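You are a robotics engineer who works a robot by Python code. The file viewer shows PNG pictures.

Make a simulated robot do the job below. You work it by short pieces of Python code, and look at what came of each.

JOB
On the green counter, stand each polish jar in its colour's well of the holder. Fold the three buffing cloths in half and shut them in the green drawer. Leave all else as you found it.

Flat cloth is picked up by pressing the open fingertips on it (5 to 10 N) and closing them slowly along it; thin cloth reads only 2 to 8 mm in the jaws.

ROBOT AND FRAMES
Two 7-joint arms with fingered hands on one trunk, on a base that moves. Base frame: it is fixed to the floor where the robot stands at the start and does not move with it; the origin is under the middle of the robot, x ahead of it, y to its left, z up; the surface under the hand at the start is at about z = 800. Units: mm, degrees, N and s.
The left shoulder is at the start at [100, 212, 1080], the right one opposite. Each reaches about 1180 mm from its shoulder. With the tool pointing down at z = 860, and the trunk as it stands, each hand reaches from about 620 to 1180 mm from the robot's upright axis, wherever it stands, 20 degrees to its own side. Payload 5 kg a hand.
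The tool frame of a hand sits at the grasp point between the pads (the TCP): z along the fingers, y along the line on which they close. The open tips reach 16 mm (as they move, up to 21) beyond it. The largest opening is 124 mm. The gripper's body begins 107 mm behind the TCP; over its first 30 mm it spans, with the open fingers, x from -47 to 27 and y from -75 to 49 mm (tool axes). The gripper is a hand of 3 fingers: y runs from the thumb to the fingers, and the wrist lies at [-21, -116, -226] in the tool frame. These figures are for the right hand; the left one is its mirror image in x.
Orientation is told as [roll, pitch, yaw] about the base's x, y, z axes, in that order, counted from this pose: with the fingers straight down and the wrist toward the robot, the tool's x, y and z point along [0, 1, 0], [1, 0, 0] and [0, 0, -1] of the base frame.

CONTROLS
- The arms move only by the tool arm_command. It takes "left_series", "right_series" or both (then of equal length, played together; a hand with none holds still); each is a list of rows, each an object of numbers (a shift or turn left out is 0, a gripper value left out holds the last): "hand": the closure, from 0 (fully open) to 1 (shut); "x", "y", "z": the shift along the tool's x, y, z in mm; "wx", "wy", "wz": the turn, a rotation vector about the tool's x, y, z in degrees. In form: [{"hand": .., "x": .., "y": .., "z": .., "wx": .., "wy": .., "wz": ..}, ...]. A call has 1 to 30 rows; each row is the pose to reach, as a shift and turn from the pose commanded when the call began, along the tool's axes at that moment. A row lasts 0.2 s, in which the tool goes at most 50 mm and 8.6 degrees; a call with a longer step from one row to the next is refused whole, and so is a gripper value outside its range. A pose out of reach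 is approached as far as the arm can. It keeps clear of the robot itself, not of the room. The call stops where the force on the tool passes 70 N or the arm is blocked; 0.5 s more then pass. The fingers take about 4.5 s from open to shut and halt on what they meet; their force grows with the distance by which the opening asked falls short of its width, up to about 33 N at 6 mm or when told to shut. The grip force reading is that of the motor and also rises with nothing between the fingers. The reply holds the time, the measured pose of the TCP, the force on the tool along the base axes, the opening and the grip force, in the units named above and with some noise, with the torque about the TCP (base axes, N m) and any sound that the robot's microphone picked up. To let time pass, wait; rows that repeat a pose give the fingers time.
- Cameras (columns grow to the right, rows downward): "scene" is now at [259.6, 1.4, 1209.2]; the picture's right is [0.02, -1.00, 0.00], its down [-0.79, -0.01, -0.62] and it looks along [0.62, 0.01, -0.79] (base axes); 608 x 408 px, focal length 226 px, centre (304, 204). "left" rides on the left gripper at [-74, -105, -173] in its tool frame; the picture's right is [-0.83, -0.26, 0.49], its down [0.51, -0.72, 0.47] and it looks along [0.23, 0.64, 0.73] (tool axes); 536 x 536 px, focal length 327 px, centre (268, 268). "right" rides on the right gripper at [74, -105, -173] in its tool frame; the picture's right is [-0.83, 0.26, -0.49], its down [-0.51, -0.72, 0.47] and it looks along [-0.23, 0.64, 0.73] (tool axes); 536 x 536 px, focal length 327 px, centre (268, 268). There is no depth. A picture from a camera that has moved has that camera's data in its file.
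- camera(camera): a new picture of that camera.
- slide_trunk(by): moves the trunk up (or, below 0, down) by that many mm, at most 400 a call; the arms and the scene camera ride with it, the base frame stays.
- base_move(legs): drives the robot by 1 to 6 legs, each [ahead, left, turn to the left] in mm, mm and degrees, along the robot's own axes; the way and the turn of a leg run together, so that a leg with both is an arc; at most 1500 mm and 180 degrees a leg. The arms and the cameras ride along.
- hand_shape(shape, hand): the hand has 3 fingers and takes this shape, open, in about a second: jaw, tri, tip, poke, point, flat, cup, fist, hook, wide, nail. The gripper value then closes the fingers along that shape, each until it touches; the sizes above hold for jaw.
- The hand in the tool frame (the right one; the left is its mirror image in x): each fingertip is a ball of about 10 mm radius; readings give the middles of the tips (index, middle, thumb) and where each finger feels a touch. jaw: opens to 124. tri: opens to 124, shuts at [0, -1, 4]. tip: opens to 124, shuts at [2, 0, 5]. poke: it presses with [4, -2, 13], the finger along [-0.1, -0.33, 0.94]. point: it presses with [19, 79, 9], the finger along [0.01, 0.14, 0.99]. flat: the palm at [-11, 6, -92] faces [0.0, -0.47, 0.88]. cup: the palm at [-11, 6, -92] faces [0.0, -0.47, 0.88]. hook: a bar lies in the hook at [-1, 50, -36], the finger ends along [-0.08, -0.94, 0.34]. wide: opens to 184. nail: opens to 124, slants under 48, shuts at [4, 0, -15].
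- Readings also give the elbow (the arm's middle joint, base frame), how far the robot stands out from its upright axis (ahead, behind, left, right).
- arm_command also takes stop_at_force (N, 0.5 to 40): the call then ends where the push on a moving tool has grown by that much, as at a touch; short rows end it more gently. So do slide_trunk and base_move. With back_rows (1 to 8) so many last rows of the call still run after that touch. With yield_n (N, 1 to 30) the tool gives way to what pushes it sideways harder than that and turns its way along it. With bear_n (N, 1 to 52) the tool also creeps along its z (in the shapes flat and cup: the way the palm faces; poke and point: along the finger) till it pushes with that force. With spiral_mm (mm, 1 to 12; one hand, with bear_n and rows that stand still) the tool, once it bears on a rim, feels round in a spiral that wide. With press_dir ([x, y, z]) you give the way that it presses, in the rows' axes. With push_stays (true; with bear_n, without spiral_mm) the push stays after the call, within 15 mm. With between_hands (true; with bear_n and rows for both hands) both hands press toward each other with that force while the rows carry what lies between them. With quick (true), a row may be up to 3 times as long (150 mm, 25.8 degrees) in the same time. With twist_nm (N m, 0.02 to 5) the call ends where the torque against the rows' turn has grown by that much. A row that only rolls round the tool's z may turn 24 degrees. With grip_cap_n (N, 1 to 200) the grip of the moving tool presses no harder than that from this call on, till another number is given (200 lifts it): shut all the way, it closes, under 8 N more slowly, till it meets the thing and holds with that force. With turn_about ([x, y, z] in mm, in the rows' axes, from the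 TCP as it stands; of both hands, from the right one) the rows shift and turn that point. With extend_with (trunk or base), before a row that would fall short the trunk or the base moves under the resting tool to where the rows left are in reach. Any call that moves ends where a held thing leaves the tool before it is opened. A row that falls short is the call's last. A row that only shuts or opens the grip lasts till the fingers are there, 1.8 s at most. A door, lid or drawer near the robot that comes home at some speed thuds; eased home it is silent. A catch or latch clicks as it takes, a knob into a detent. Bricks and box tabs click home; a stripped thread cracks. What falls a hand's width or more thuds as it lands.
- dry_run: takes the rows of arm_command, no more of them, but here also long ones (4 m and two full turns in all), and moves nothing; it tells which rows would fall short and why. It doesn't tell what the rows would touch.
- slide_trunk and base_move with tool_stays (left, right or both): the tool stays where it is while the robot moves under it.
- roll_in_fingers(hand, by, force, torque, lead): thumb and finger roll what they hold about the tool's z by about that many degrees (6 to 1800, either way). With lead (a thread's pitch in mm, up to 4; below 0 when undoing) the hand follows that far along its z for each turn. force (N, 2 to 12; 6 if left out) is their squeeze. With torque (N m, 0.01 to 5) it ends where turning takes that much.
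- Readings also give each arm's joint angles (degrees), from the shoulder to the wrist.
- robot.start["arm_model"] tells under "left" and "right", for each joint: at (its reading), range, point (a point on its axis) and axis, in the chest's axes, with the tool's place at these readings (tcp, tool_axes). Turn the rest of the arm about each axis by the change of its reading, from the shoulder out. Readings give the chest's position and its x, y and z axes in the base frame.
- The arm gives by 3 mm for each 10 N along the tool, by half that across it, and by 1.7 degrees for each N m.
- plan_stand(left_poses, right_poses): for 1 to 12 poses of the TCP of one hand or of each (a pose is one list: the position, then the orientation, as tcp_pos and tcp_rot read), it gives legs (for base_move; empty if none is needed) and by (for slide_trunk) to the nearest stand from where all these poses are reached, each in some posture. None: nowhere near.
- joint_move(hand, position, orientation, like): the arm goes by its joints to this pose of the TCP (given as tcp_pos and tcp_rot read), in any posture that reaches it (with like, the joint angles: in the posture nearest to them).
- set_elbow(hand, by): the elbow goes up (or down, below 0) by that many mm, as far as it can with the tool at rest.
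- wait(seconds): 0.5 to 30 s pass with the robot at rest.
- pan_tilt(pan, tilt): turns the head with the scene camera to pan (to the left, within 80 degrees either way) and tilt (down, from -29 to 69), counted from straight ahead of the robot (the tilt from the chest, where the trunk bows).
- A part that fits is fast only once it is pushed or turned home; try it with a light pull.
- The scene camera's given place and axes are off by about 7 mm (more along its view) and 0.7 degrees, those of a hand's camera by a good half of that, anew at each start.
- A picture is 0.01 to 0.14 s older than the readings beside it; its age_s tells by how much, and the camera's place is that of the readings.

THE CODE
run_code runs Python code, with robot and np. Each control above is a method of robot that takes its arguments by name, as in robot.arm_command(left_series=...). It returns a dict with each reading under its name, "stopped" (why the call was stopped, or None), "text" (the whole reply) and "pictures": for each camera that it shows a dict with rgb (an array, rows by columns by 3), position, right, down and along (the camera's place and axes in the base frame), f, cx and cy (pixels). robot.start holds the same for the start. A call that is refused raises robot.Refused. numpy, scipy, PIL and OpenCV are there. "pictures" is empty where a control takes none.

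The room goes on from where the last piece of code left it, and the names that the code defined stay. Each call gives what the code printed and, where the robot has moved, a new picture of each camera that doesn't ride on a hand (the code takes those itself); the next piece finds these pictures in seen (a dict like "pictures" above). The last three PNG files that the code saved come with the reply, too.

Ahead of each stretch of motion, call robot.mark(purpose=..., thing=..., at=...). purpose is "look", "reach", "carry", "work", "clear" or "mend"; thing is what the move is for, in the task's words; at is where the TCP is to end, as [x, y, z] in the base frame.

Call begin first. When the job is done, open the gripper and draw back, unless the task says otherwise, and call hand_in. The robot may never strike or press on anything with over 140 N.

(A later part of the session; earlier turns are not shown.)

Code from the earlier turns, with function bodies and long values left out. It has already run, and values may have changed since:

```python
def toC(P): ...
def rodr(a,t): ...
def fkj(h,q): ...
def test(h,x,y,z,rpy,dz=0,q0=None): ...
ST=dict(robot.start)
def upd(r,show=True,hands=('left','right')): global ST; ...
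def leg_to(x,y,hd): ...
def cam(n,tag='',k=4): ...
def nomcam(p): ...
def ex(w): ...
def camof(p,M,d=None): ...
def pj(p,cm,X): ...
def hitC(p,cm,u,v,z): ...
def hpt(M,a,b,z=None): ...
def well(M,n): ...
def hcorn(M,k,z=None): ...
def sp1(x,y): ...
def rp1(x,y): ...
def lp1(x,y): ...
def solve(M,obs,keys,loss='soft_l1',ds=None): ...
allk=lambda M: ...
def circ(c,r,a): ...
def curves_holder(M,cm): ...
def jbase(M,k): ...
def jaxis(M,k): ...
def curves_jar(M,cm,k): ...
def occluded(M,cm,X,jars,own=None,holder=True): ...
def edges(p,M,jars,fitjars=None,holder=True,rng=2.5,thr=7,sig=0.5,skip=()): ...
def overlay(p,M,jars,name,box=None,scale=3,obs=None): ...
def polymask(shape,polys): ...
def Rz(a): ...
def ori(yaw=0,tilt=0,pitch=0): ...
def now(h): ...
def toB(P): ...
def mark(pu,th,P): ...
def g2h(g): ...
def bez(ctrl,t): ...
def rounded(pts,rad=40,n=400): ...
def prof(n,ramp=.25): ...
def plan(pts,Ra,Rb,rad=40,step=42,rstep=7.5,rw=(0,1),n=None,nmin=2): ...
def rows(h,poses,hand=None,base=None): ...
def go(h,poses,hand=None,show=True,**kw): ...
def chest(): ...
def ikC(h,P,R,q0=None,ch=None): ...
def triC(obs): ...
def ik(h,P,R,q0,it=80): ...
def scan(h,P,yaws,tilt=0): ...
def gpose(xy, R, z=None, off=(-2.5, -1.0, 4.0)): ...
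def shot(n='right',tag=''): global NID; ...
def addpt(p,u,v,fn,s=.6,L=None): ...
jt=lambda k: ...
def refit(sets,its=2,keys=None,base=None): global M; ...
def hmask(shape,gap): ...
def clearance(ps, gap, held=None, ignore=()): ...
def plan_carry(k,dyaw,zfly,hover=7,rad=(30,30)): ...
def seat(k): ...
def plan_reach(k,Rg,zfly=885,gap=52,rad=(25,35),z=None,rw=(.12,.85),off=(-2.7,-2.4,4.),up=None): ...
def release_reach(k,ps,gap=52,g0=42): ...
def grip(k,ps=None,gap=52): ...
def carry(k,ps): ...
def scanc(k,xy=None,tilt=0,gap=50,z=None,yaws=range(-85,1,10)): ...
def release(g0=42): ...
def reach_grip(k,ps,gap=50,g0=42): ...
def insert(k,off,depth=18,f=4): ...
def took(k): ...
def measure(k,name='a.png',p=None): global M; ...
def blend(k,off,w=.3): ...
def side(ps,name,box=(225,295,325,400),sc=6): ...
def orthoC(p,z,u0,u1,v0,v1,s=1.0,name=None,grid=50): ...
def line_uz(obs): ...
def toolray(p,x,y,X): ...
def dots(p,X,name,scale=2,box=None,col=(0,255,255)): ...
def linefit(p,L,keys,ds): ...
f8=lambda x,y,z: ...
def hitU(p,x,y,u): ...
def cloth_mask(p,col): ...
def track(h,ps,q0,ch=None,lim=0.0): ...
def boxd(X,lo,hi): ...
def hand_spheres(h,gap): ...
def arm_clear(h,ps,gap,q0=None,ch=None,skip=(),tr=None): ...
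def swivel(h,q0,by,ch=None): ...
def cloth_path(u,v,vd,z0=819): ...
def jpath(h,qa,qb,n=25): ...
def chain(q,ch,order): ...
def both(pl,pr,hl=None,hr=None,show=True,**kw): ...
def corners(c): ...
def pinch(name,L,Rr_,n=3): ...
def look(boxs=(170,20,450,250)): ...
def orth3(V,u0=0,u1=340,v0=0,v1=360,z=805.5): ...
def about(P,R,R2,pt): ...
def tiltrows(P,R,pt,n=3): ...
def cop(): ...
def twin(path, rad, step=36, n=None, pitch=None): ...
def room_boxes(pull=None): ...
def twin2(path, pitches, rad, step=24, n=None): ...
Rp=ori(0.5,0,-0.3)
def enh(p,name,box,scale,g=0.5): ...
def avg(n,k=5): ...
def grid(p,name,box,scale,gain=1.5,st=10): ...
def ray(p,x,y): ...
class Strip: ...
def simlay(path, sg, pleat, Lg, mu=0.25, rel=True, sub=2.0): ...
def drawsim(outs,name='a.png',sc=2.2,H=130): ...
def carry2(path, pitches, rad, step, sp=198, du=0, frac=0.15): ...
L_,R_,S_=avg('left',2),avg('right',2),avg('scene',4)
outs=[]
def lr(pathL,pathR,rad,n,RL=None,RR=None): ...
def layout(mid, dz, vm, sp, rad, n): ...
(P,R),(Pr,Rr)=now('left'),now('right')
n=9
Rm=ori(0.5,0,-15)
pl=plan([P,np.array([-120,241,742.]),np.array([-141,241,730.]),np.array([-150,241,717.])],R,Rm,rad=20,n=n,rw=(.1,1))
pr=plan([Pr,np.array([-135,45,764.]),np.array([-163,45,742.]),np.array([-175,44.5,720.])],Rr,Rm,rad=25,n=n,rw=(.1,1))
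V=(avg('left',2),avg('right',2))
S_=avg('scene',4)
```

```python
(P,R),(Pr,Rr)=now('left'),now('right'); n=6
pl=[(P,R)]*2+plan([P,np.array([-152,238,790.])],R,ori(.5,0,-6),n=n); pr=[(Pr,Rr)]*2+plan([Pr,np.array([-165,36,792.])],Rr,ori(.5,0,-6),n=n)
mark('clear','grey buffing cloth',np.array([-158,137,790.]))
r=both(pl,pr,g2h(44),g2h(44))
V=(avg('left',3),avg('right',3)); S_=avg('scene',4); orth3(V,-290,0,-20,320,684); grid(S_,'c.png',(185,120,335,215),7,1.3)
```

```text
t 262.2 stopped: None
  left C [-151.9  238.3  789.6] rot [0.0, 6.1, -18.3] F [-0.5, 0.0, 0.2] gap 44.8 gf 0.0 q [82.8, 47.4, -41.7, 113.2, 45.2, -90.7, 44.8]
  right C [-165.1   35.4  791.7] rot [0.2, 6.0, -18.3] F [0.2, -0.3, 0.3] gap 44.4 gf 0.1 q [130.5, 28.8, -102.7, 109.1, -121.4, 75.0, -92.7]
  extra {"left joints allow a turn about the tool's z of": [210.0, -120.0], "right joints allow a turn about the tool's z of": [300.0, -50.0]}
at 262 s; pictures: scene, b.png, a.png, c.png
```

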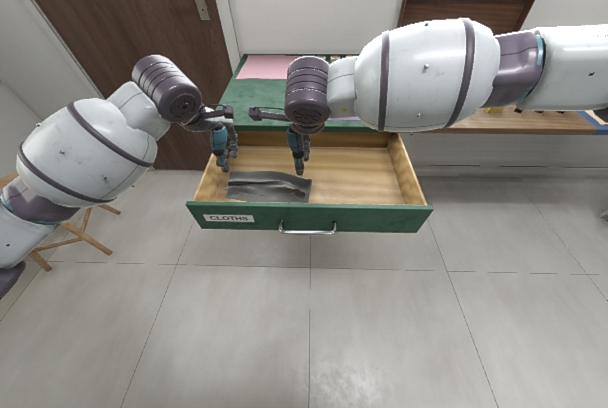

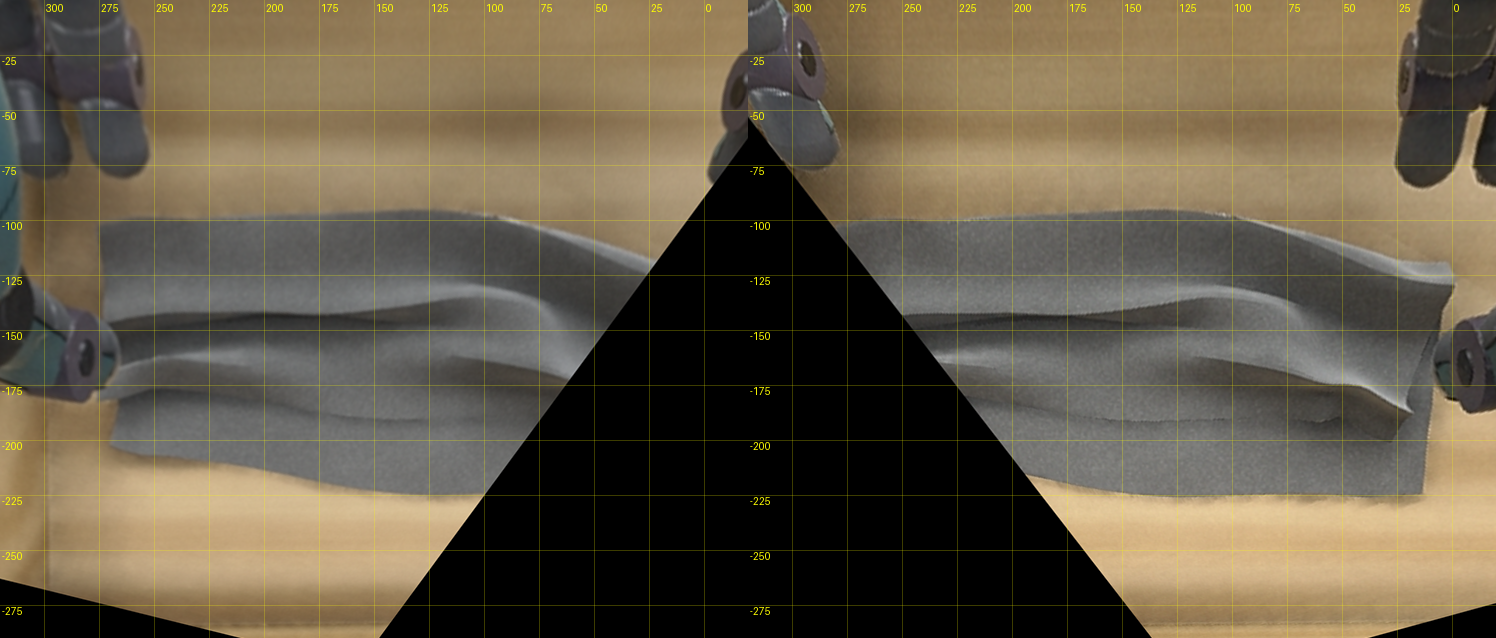

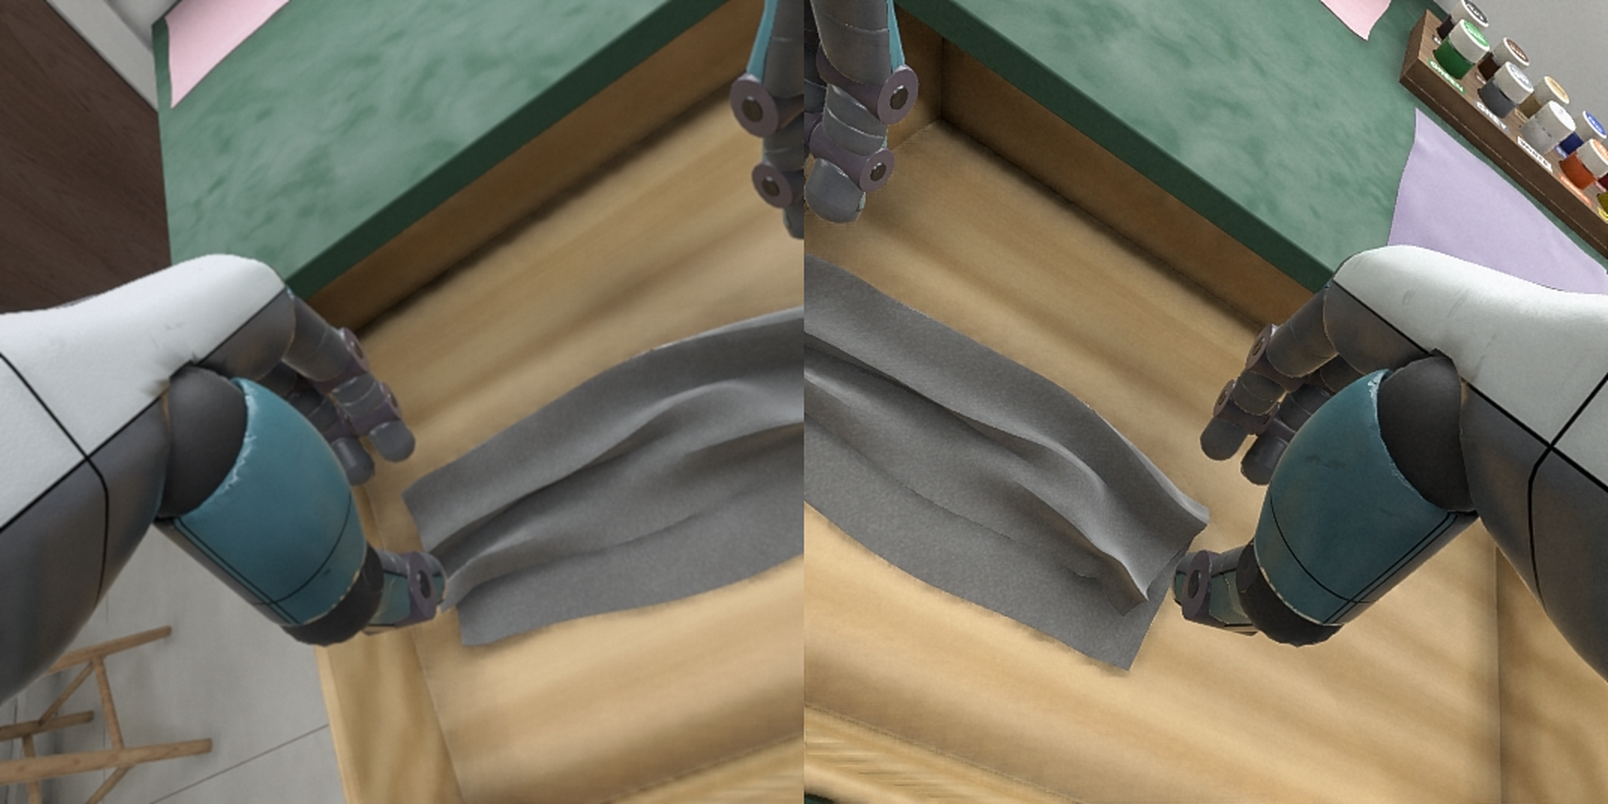

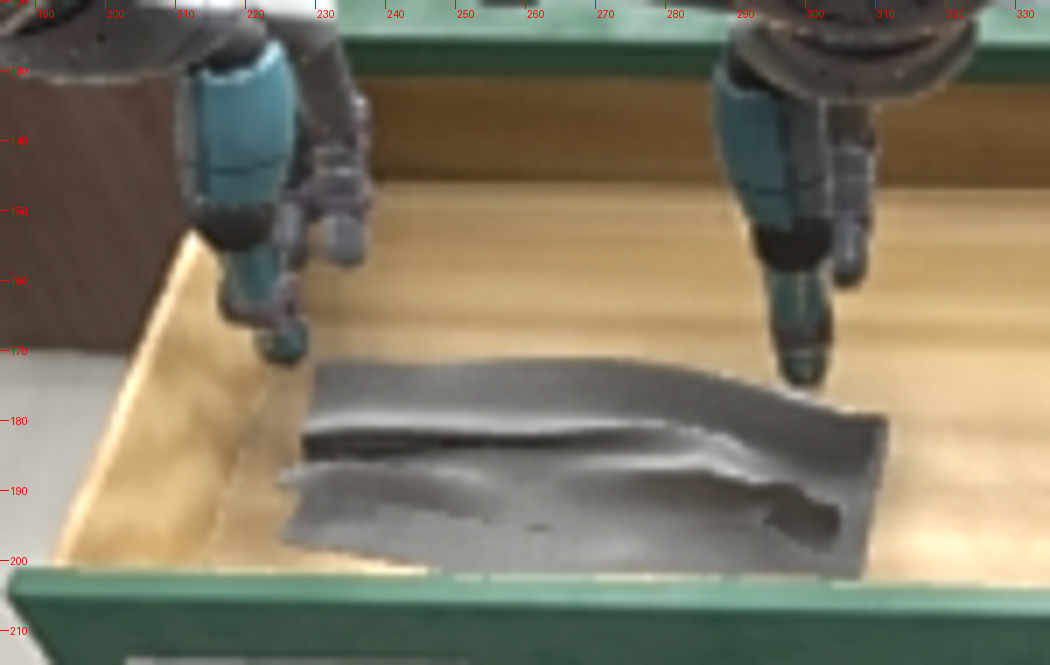

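```python
(P,R),(Pr,Rr)=now('left'),now('right'); Rs=ori(0.5,0,0.7)
TL=np.array([-140,242,700.]); TR=np.array([-156,44,699.])
mark('work','smooth the folded grey buffing cloth',(TL+TR)/2-[0,0,8])
pl=plan([P,TL+[0,0,35],TL],R,Rs,rad=20,n=6,rw=(0,.6)); pr=plan([Pr,TR+[0,0,35],TR],Rr,Rs,rad=20,n=6,rw=(0,.6))
r=both(pl,pr,g2h(33),g2h(33))
T0={h:(np.array(ST[h+'_ft_force']),np.array(ST[h+'_torque'])) for h in('left','right')}
rr=[{}]*7
r=upd(robot.arm_command(left_series=rr,right_series=rr,bear_n=4)); cop()
print(ST['left_fingertips'],ST['right_fingertips']); print([l for l in r['text'].split('\n') if 'touch' in l])
V=(avg('left',3),avg('right',3)); orth3(V,-290,0,-20,320,681)
```

```text
t 263.8 stopped: None
  left C [-140.2  242.3  699.8] rot [0.0, -1.0, -18.4] F [-0.6, -0.1, -0.1] gap 31.1 gf 0.0 q [73.8, 48.6, -43.8, 112.4, 33.6, -76.7, 46.8]
  right C [-155.7   44.1  699.4] rot [-0.2, -0.8, -18.3] F [0.0, -0.6, 1.2] gap 31.5 gf 0.1 q [123.4, 26.5, -107.5, 107.9, -137.9, 72.5, -85.0]
  extra {"left joints allow a turn about the tool's z of": [220.0, -120.0], "right joints allow a turn about the tool's z of": [290.0, -60.0]}
t 265.8 stopped: None
  left C [-139.9  242.2  693. ] rot [0.0, -1.0, -18.4] F [-0.6, 0.0, 3.5] gap 33.2 gf 0.0 q [73.3, 48.4, -44.0, 112.0, 33.1, -76.1, 46.8]
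  right C [-155.9   43.9  695.4] rot [-0.2, -0.9, -18.3] F [0.1, -0.4, 1.5] gap 32.5 gf 0.2 q [123.1, 26.5, -107.7, 107.7, -138.4, 72.3, -84.8]
  extra {'left_mean force': [-0.56, 0.06, 1.51], 'right_mean force': [0.0, -0.4, 1.4], "left joints allow a turn about the tool's z of": [220.0, -60.0], "right joints allow a turn about the tool's z of": [290.0, -60.0]}
left F [-0.03  0.09  3.6 ] centre of pressure u -34.9 v -9.4
right F [0.03 0.22 0.3 ] centre of pressure u 52.3 v -168.8
[[-9.0, 25.1, 3.5], [15.1, 26.1, 5.1], [0.0, -28.5, 4.2]] [[9.3, 26.7, 5.0], [-15.3, 27.1, 5.4], [-0.4, -26.6, 4.3]]
[]
at 266 s; pictures: scene, b.png, a.png
```

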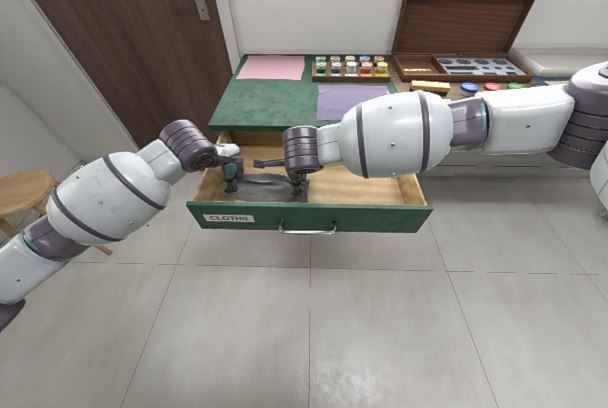

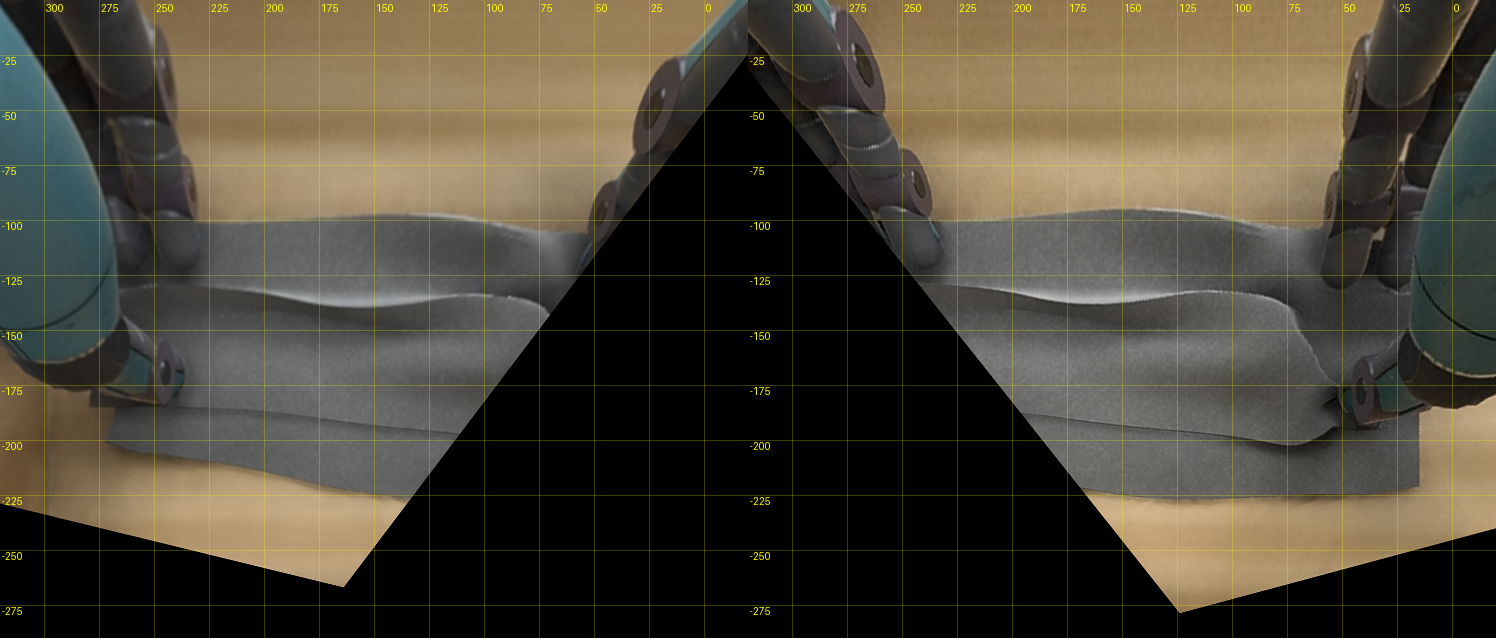

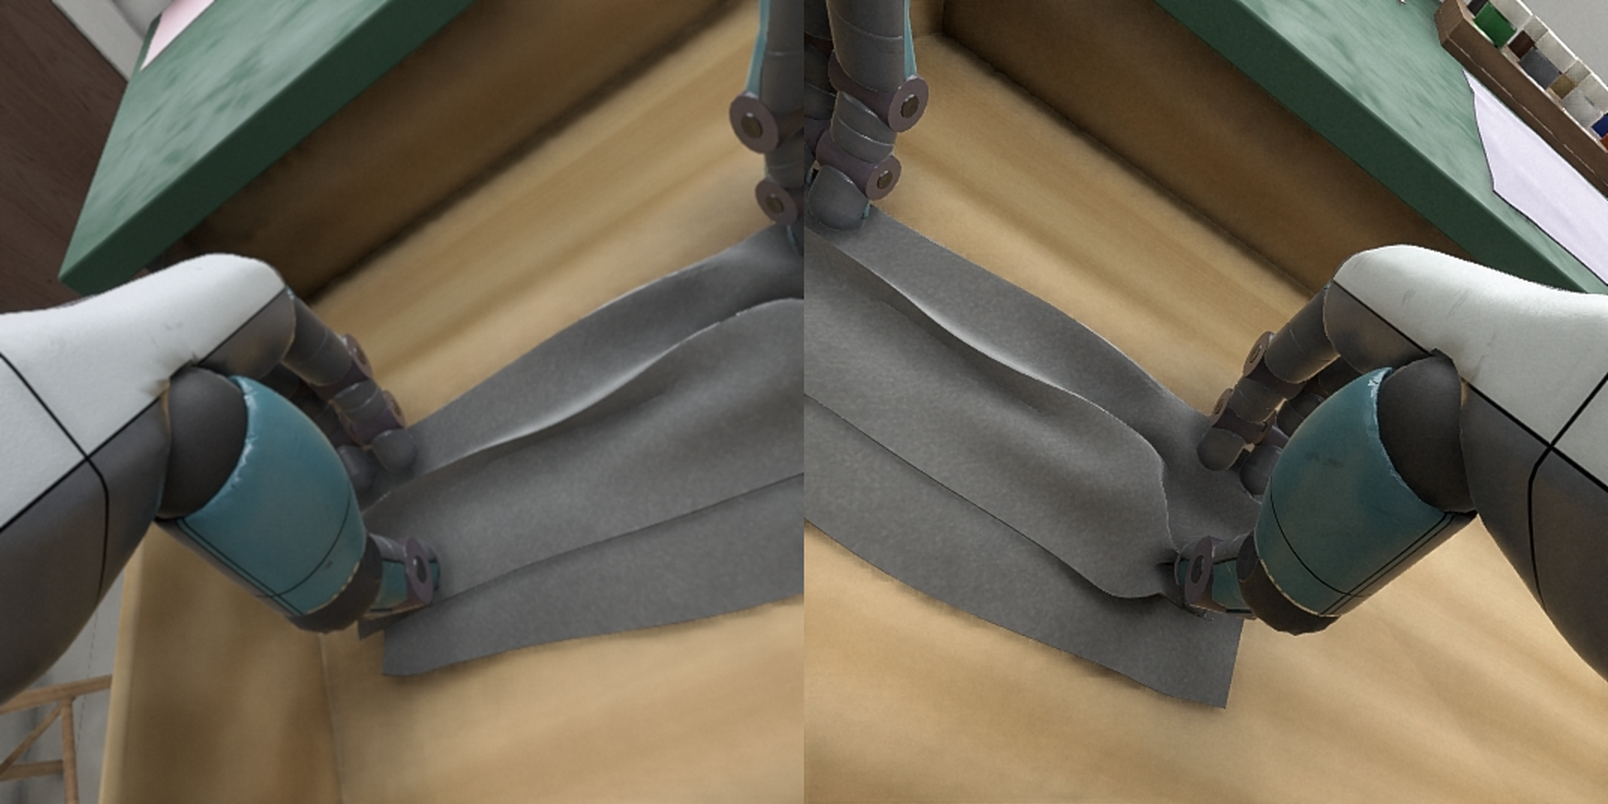

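```python
rr=[{'wx':0.9},{'wx':1.8}]+[{'wx':1.8}]*5
r=upd(robot.arm_command(left_series=rr,right_series=rr,bear_n=5)); cop()
print(ST['left_fingertips'],ST['right_fingertips']); print([l for l in r['text'].split('\n') if 'touch' in l or 'feel' in l])
V=(avg('left',3),avg('right',3)); orth3(V,-290,0,-20,320,681)
```

```text
t 267.8 stopped: None
  left C [-139.8  241.8  691.4] rot [0.1, 0.4, -18.4] F [-0.2, 0.3, 6.2] gap 24.1 gf 0.6 q [73.9, 47.9, -44.1, 111.2, 34.3, -77.1, 46.1]
  right C [-155.3   44.8  692.8] rot [-0.2, 0.9, -18.3] F [0.7, -0.4, 4.9] gap 25.9 gf 1.1 q [123.0, 26.2, -107.3, 106.6, -136.2, 71.7, -86.2]
  extra {'left_mean force': [-0.11, -0.11, 4.53], 'right_mean force': [0.28, -0.29, 3.54], "left joints allow a turn about the tool's z of": [210.0, -120.0], "right joints allow a turn about the tool's z of": [290.0, -60.0]}
left F [0.25 0.51 6.3 ] centre of pressure u 10.0 v -2.6
right F [0.6  0.42 3.7 ] centre of pressure u -5.8 v -8.5
[[-8.7, 20.5, 3.8], [15.4, 20.9, 3.9], [0.3, -20.9, 3.3]] [[9.0, 21.0, 5.2], [-14.6, 20.2, 4.6], [0.3, -23.6, 3.9]]
[]
at 268 s; pictures: scene, b.png, a.png
```

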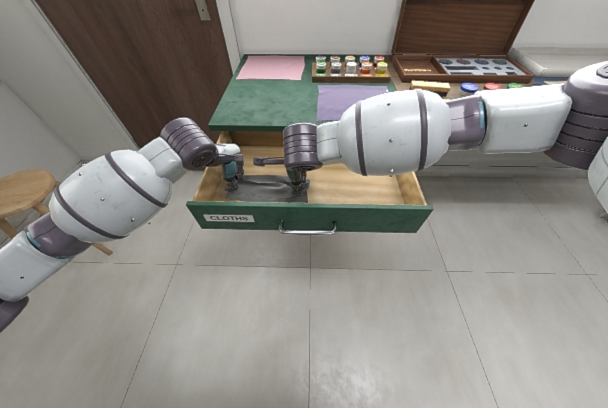

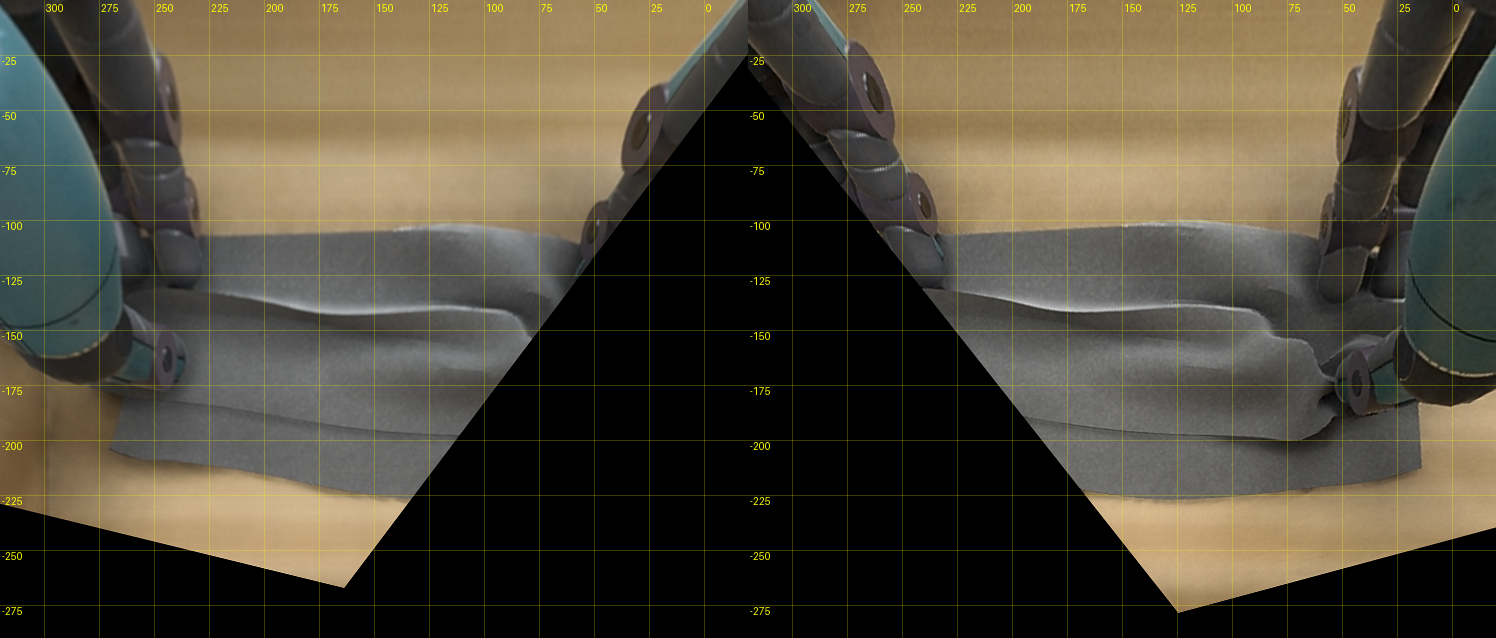

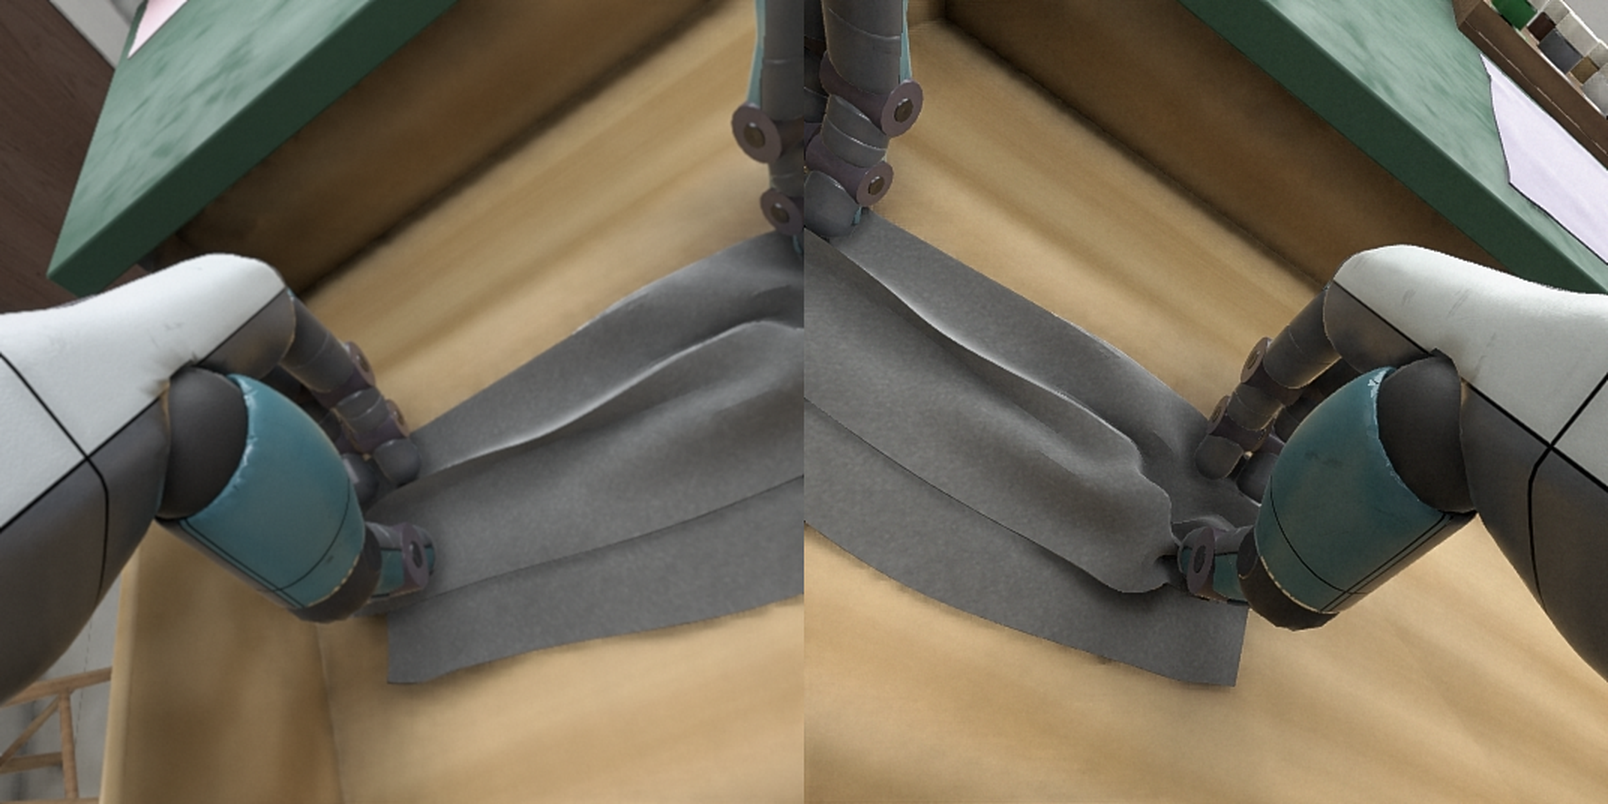

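```python
n=8; w=np.linspace(0,1,n+1)[1:]
rl=[{'y':-14*x,'hand':g2h(33+30*x)} for x in w]+[{'y':-14}]
rr=[{'y':-15*x,'wx':0.6*min(1,3*x),'hand':g2h(33+32*x)} for x in w]+[{'y':-15,'wx':0.6}]
r=upd(robot.arm_command(left_series=rl,right_series=rr,bear_n=3.5)); cop()
print(ST['left_fingertips'],ST['right_fingertips'])
V=(avg('left',3),avg('right',3)); orth3(V,-290,0,-20,320,681)
```

```text
t 270.1 stopped: None
  left C [-153.6  242.   692.5] rot [0.1, 0.1, -18.3] F [-1.4, 0.2, 7.0] gap 67.5 gf 0.1 q [72.7, 49.0, -43.7, 113.4, 33.7, -77.3, 47.2]
  right C [-170.4   44.3  692.9] rot [-0.3, 0.9, -18.3] F [0.3, 0.2, 4.8] gap 70.0 gf 0.0 q [122.8, 26.6, -107.4, 108.7, -136.8, 73.0, -84.9]
  extra {"left joints allow a turn about the tool's z of": [220.0, -120.0], "right joints allow a turn about the tool's z of": [290.0, -60.0]}
left F [-0.85  0.03  7.1 ] centre of pressure u 32.9 v 4.6
right F [0.03 0.85 3.6 ] centre of pressure u 61.5 v -20.7
[[-8.8, 46.3, 5.4], [15.7, 45.9, 4.6], [-0.1, -41.1, 2.9]] [[8.7, 43.1, 5.2], [-14.6, 47.9, 4.1], [0.2, -43.5, 3.3]]
at 271 s; pictures: scene, b.png, a.png
```

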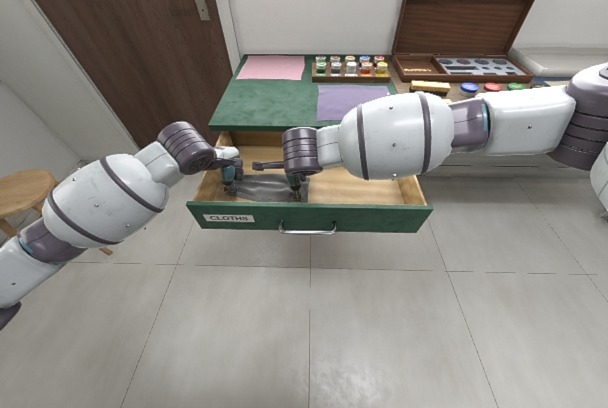

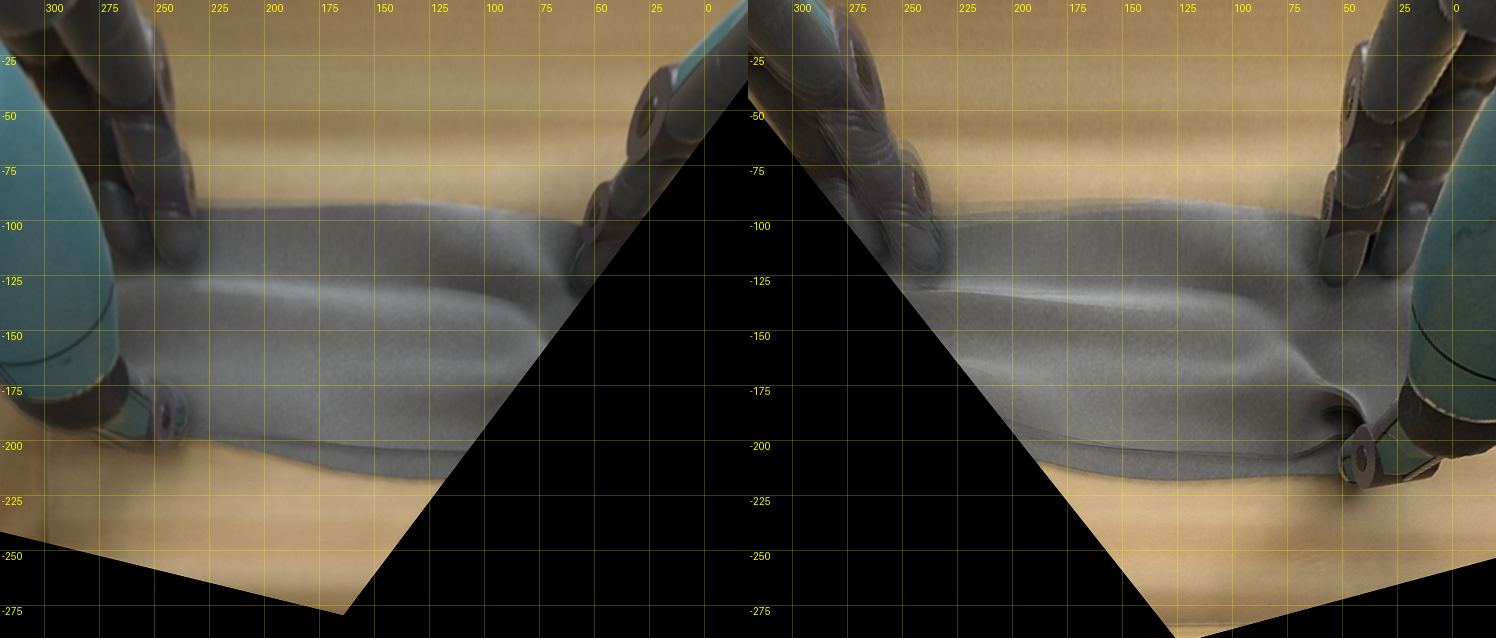

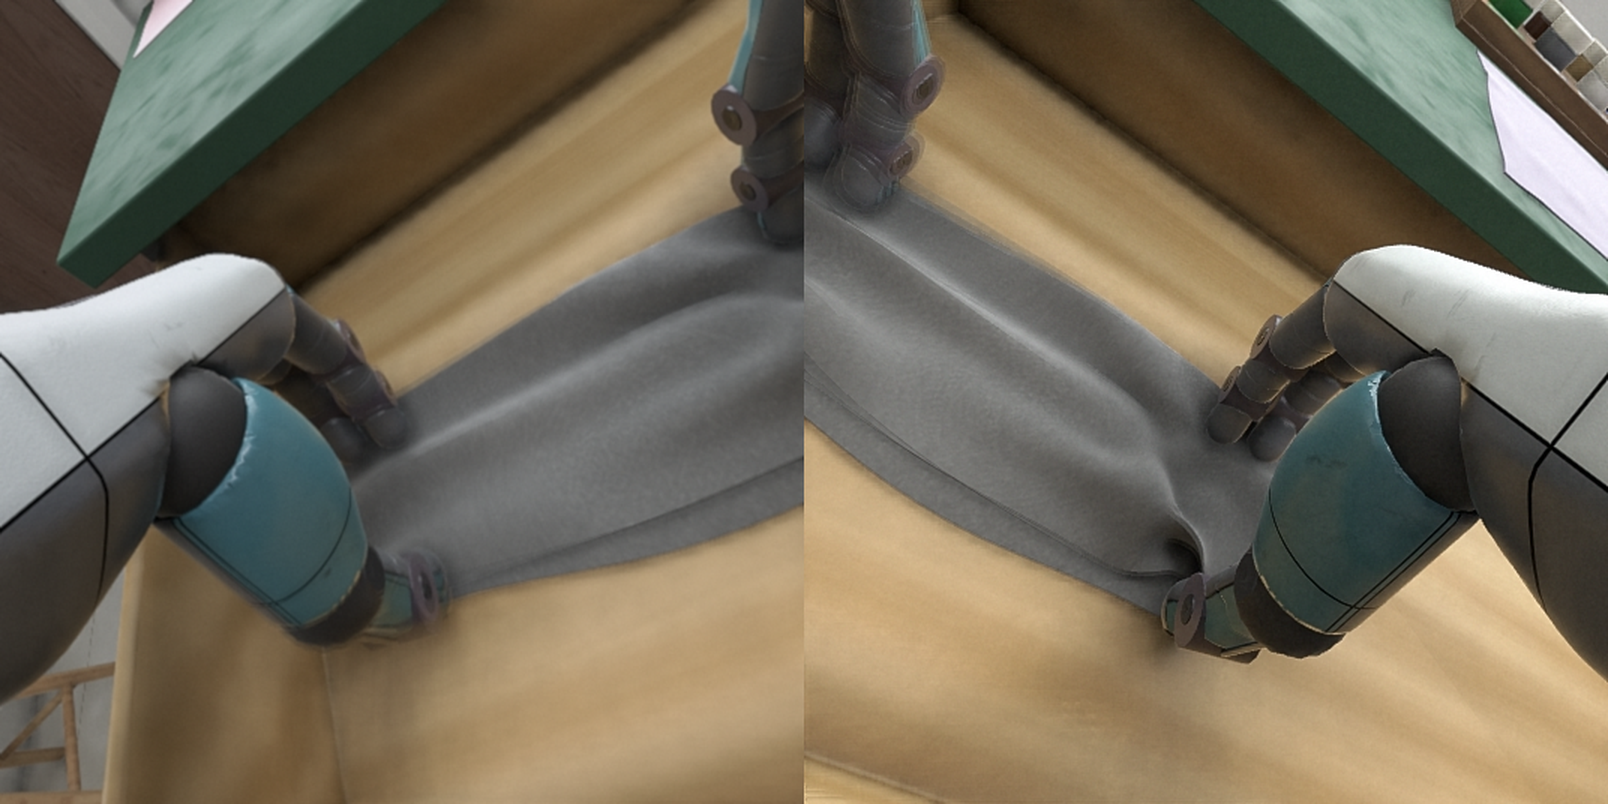

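```python
(P,R),(Pr,Rr)=now('left'),now('right')
mark('clear','grey buffing cloth',np.array([-150,120,800.]))
pl=plan([P,P+[0,0,50],np.array([-140,218,800.])],R,Rp,rad=30,n=6); pr=plan([Pr,Pr+[0,0,50],np.array([-150,18,800.])],Rr,Rp,rad=30,n=6)
r=both(pl,pr)
V=(avg('left',3),avg('right',3)); S_=avg('scene',4); orth3(V,-290,0,-20,320,682); grid(S_,'c.png',(185,120,335,215),7,1.3)
```

```text
t 272.2 stopped: stopped in row 4 (left hand): the held thing left the tool; the commanded pose is now the measured one
  left C [-149.2  235.6  751. ] rot [-0.1, 1.0, -18.4] F [-0.6, 0.1, 0.1] gap 60.5 gf 0.0 q [77.3, 48.1, -41.8, 114.9, 38.1, -83.9, 46.2]
  right C [-163.8   37.4  753. ] rot [0.3, 1.2, -18.3] F [0.2, -0.2, 0.2] gap 65.1 gf 0.1 q [126.8, 28.7, -104.4, 110.7, -131.4, 74.5, -88.0]
  extra {"left joints allow a turn about the tool's z of": [220.0, -110.0], "right joints allow a turn about the tool's z of": [290.0, -60.0], 'stopped in row 4 (left hand)': 'the held thing left the tool; the commanded pose is now the measured one'}
at 272 s; pictures: scene, b.png, a.png, c.png
```

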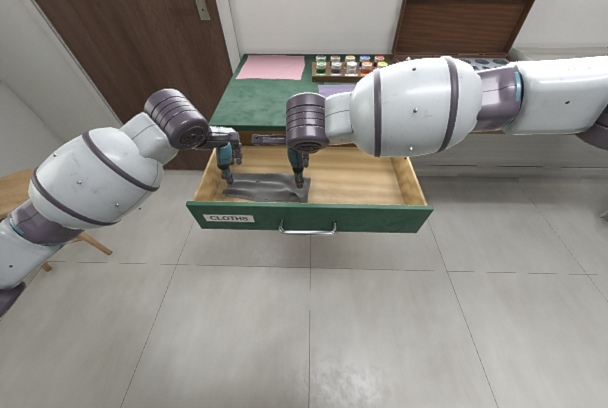

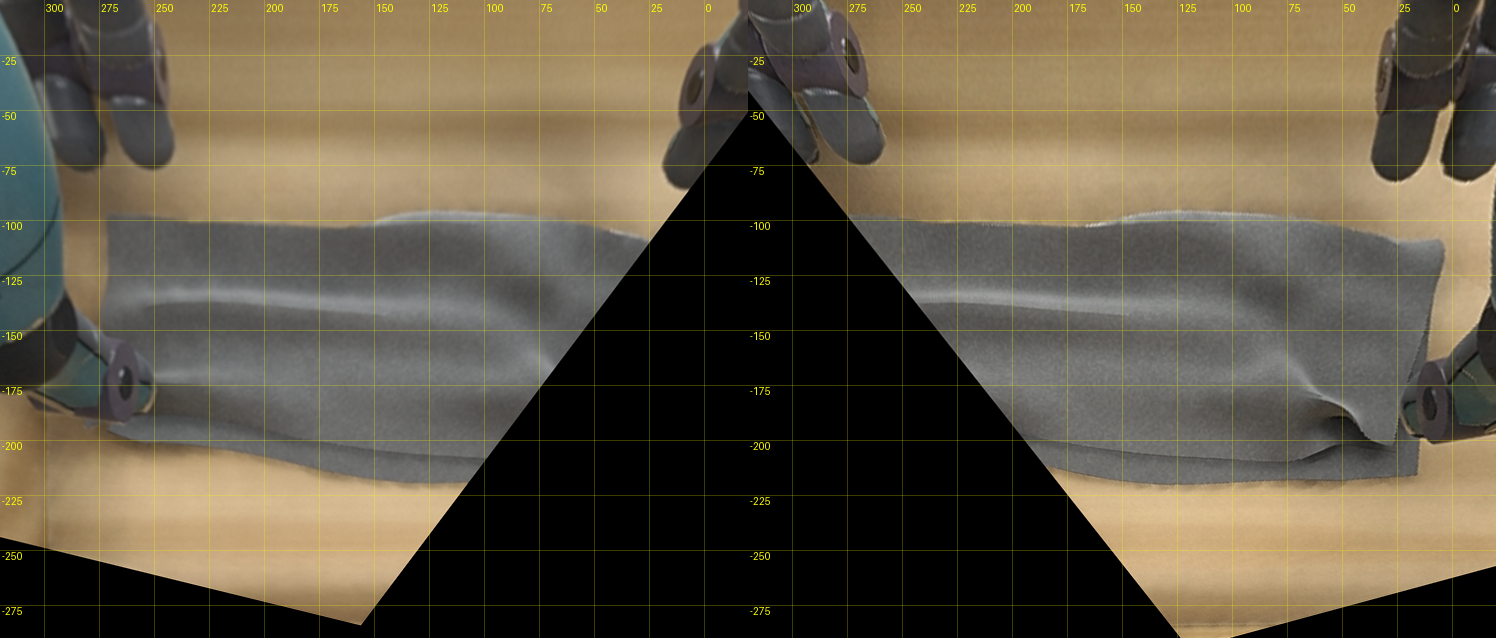

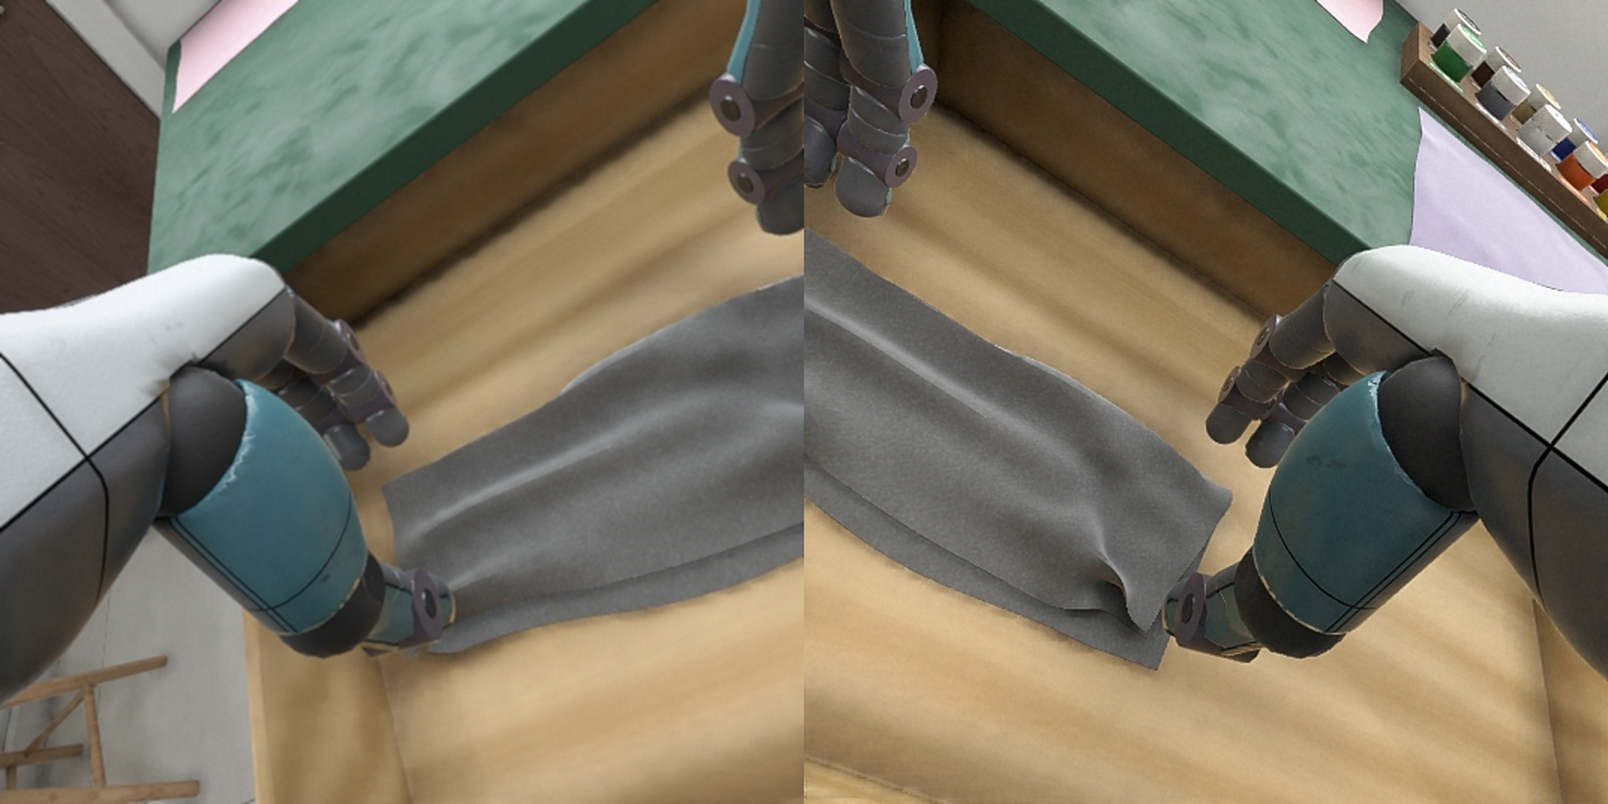

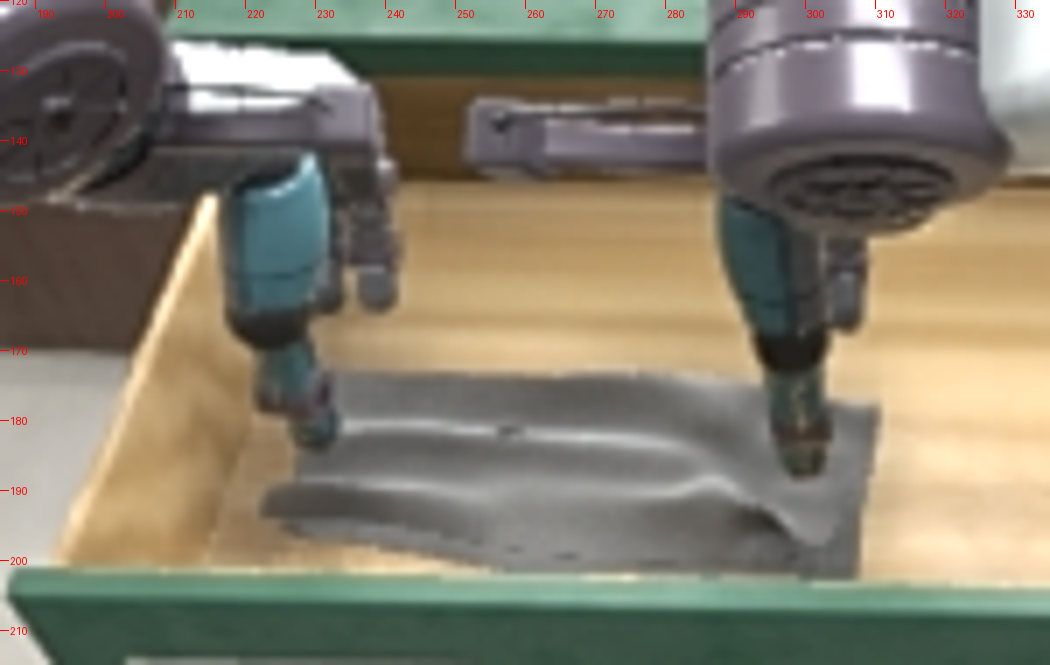

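```python
TL=np.array([75,-46,843.]); TR=np.array([71,-249,841.])
pl,pr=lr([[-135,205,850],[-40,60,890],TL+[-15,15,35],TL],[[-148,5,850],[-48,-142,890],TR+[-15,15,35],TR],60,15,Rp,Rp)
print(arm_clear('left',pl,50,skip=('floor',)),arm_clear('right',pr,50,skip=('floor',)))
d=robot.dry_run(left_series=rows('left',pl),right_series=rows('right',pr))['text']; print(d[:200])
print(max(np.linalg.norm(a[0]-b[0]) for a,b in zip(pl[:-1],pl[1:])))
if d.startswith('every'):
    mark('reach','purple buffing cloth',(TL+TR)/2-[0,0,22])
    r=both(pl,pr,g2h(40),g2h(40))
    print(ST['left_fingertips'],ST['right_fingertips'])
    V=(avg('left',2),avg('right',2)); orth3(V,-20,340,-330,30)
```

```text
{'hand': (np.float64(23.3), 'hand0-slab row14'), 'arm': (np.float64(84.6), 'arm0-panel row10'), 'margin': 18, 'err': 0, 'el': array([-353.,  258.,  935.]), 'q': array([105.,   9., -53.,  69.,  30., -84.,  43.])} {'hand': (np.float64(21.3), 'hand0-slab row14'), 'arm': (np.float64(159.4), 'arm7-panel row0'), 'margin': 32, 'err': 0, 'el': array([-419., -502., 1112.]), 'q': array([ 131.,   42., -100.,   78., -110.,   55., -135.])}
every row is in reach
left fingertips at the last pose, as now bent (base frame): [[535.0, -48.0, 838.0], [542.0, -26.0, 838.0], [459.0, -14.0, 839.0]]
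right fingertips at the last pose, as now bent (
37.29454769591765
t 275.8 stopped: None
  left C [ 74.5 -45.7 843.3] rot [0.2, 0.6, -18.3] F [-0.4, 0.1, 0.1] gap 38.1 gf 0.1 q [105.1, 8.6, -53.5, 68.3, 30.6, -84.2, 43.3]
  right C [  70.7 -249.8  841.9] rot [0.2, 0.2, -18.5] F [0.0, -0.1, 0.2] gap 39.5 gf 0.0 q [130.1, 42.0, -99.1, 78.1, -110.7, 55.7, -135.2]
  extra {"left joints allow a turn about the tool's z of": [90.0, -80.0], "right joints allow a turn about the tool's z of": [100.0, -20.0]}
[[-7.2, 28.4, 4.5], [14.7, 29.2, 4.9], [-0.3, -31.3, 4.5]] [[9.1, 28.7, 4.9], [-14.8, 29.2, 6.0], [0.5, -31.3, 4.0]]
at 276 s; pictures: scene, b.png, a.png
```

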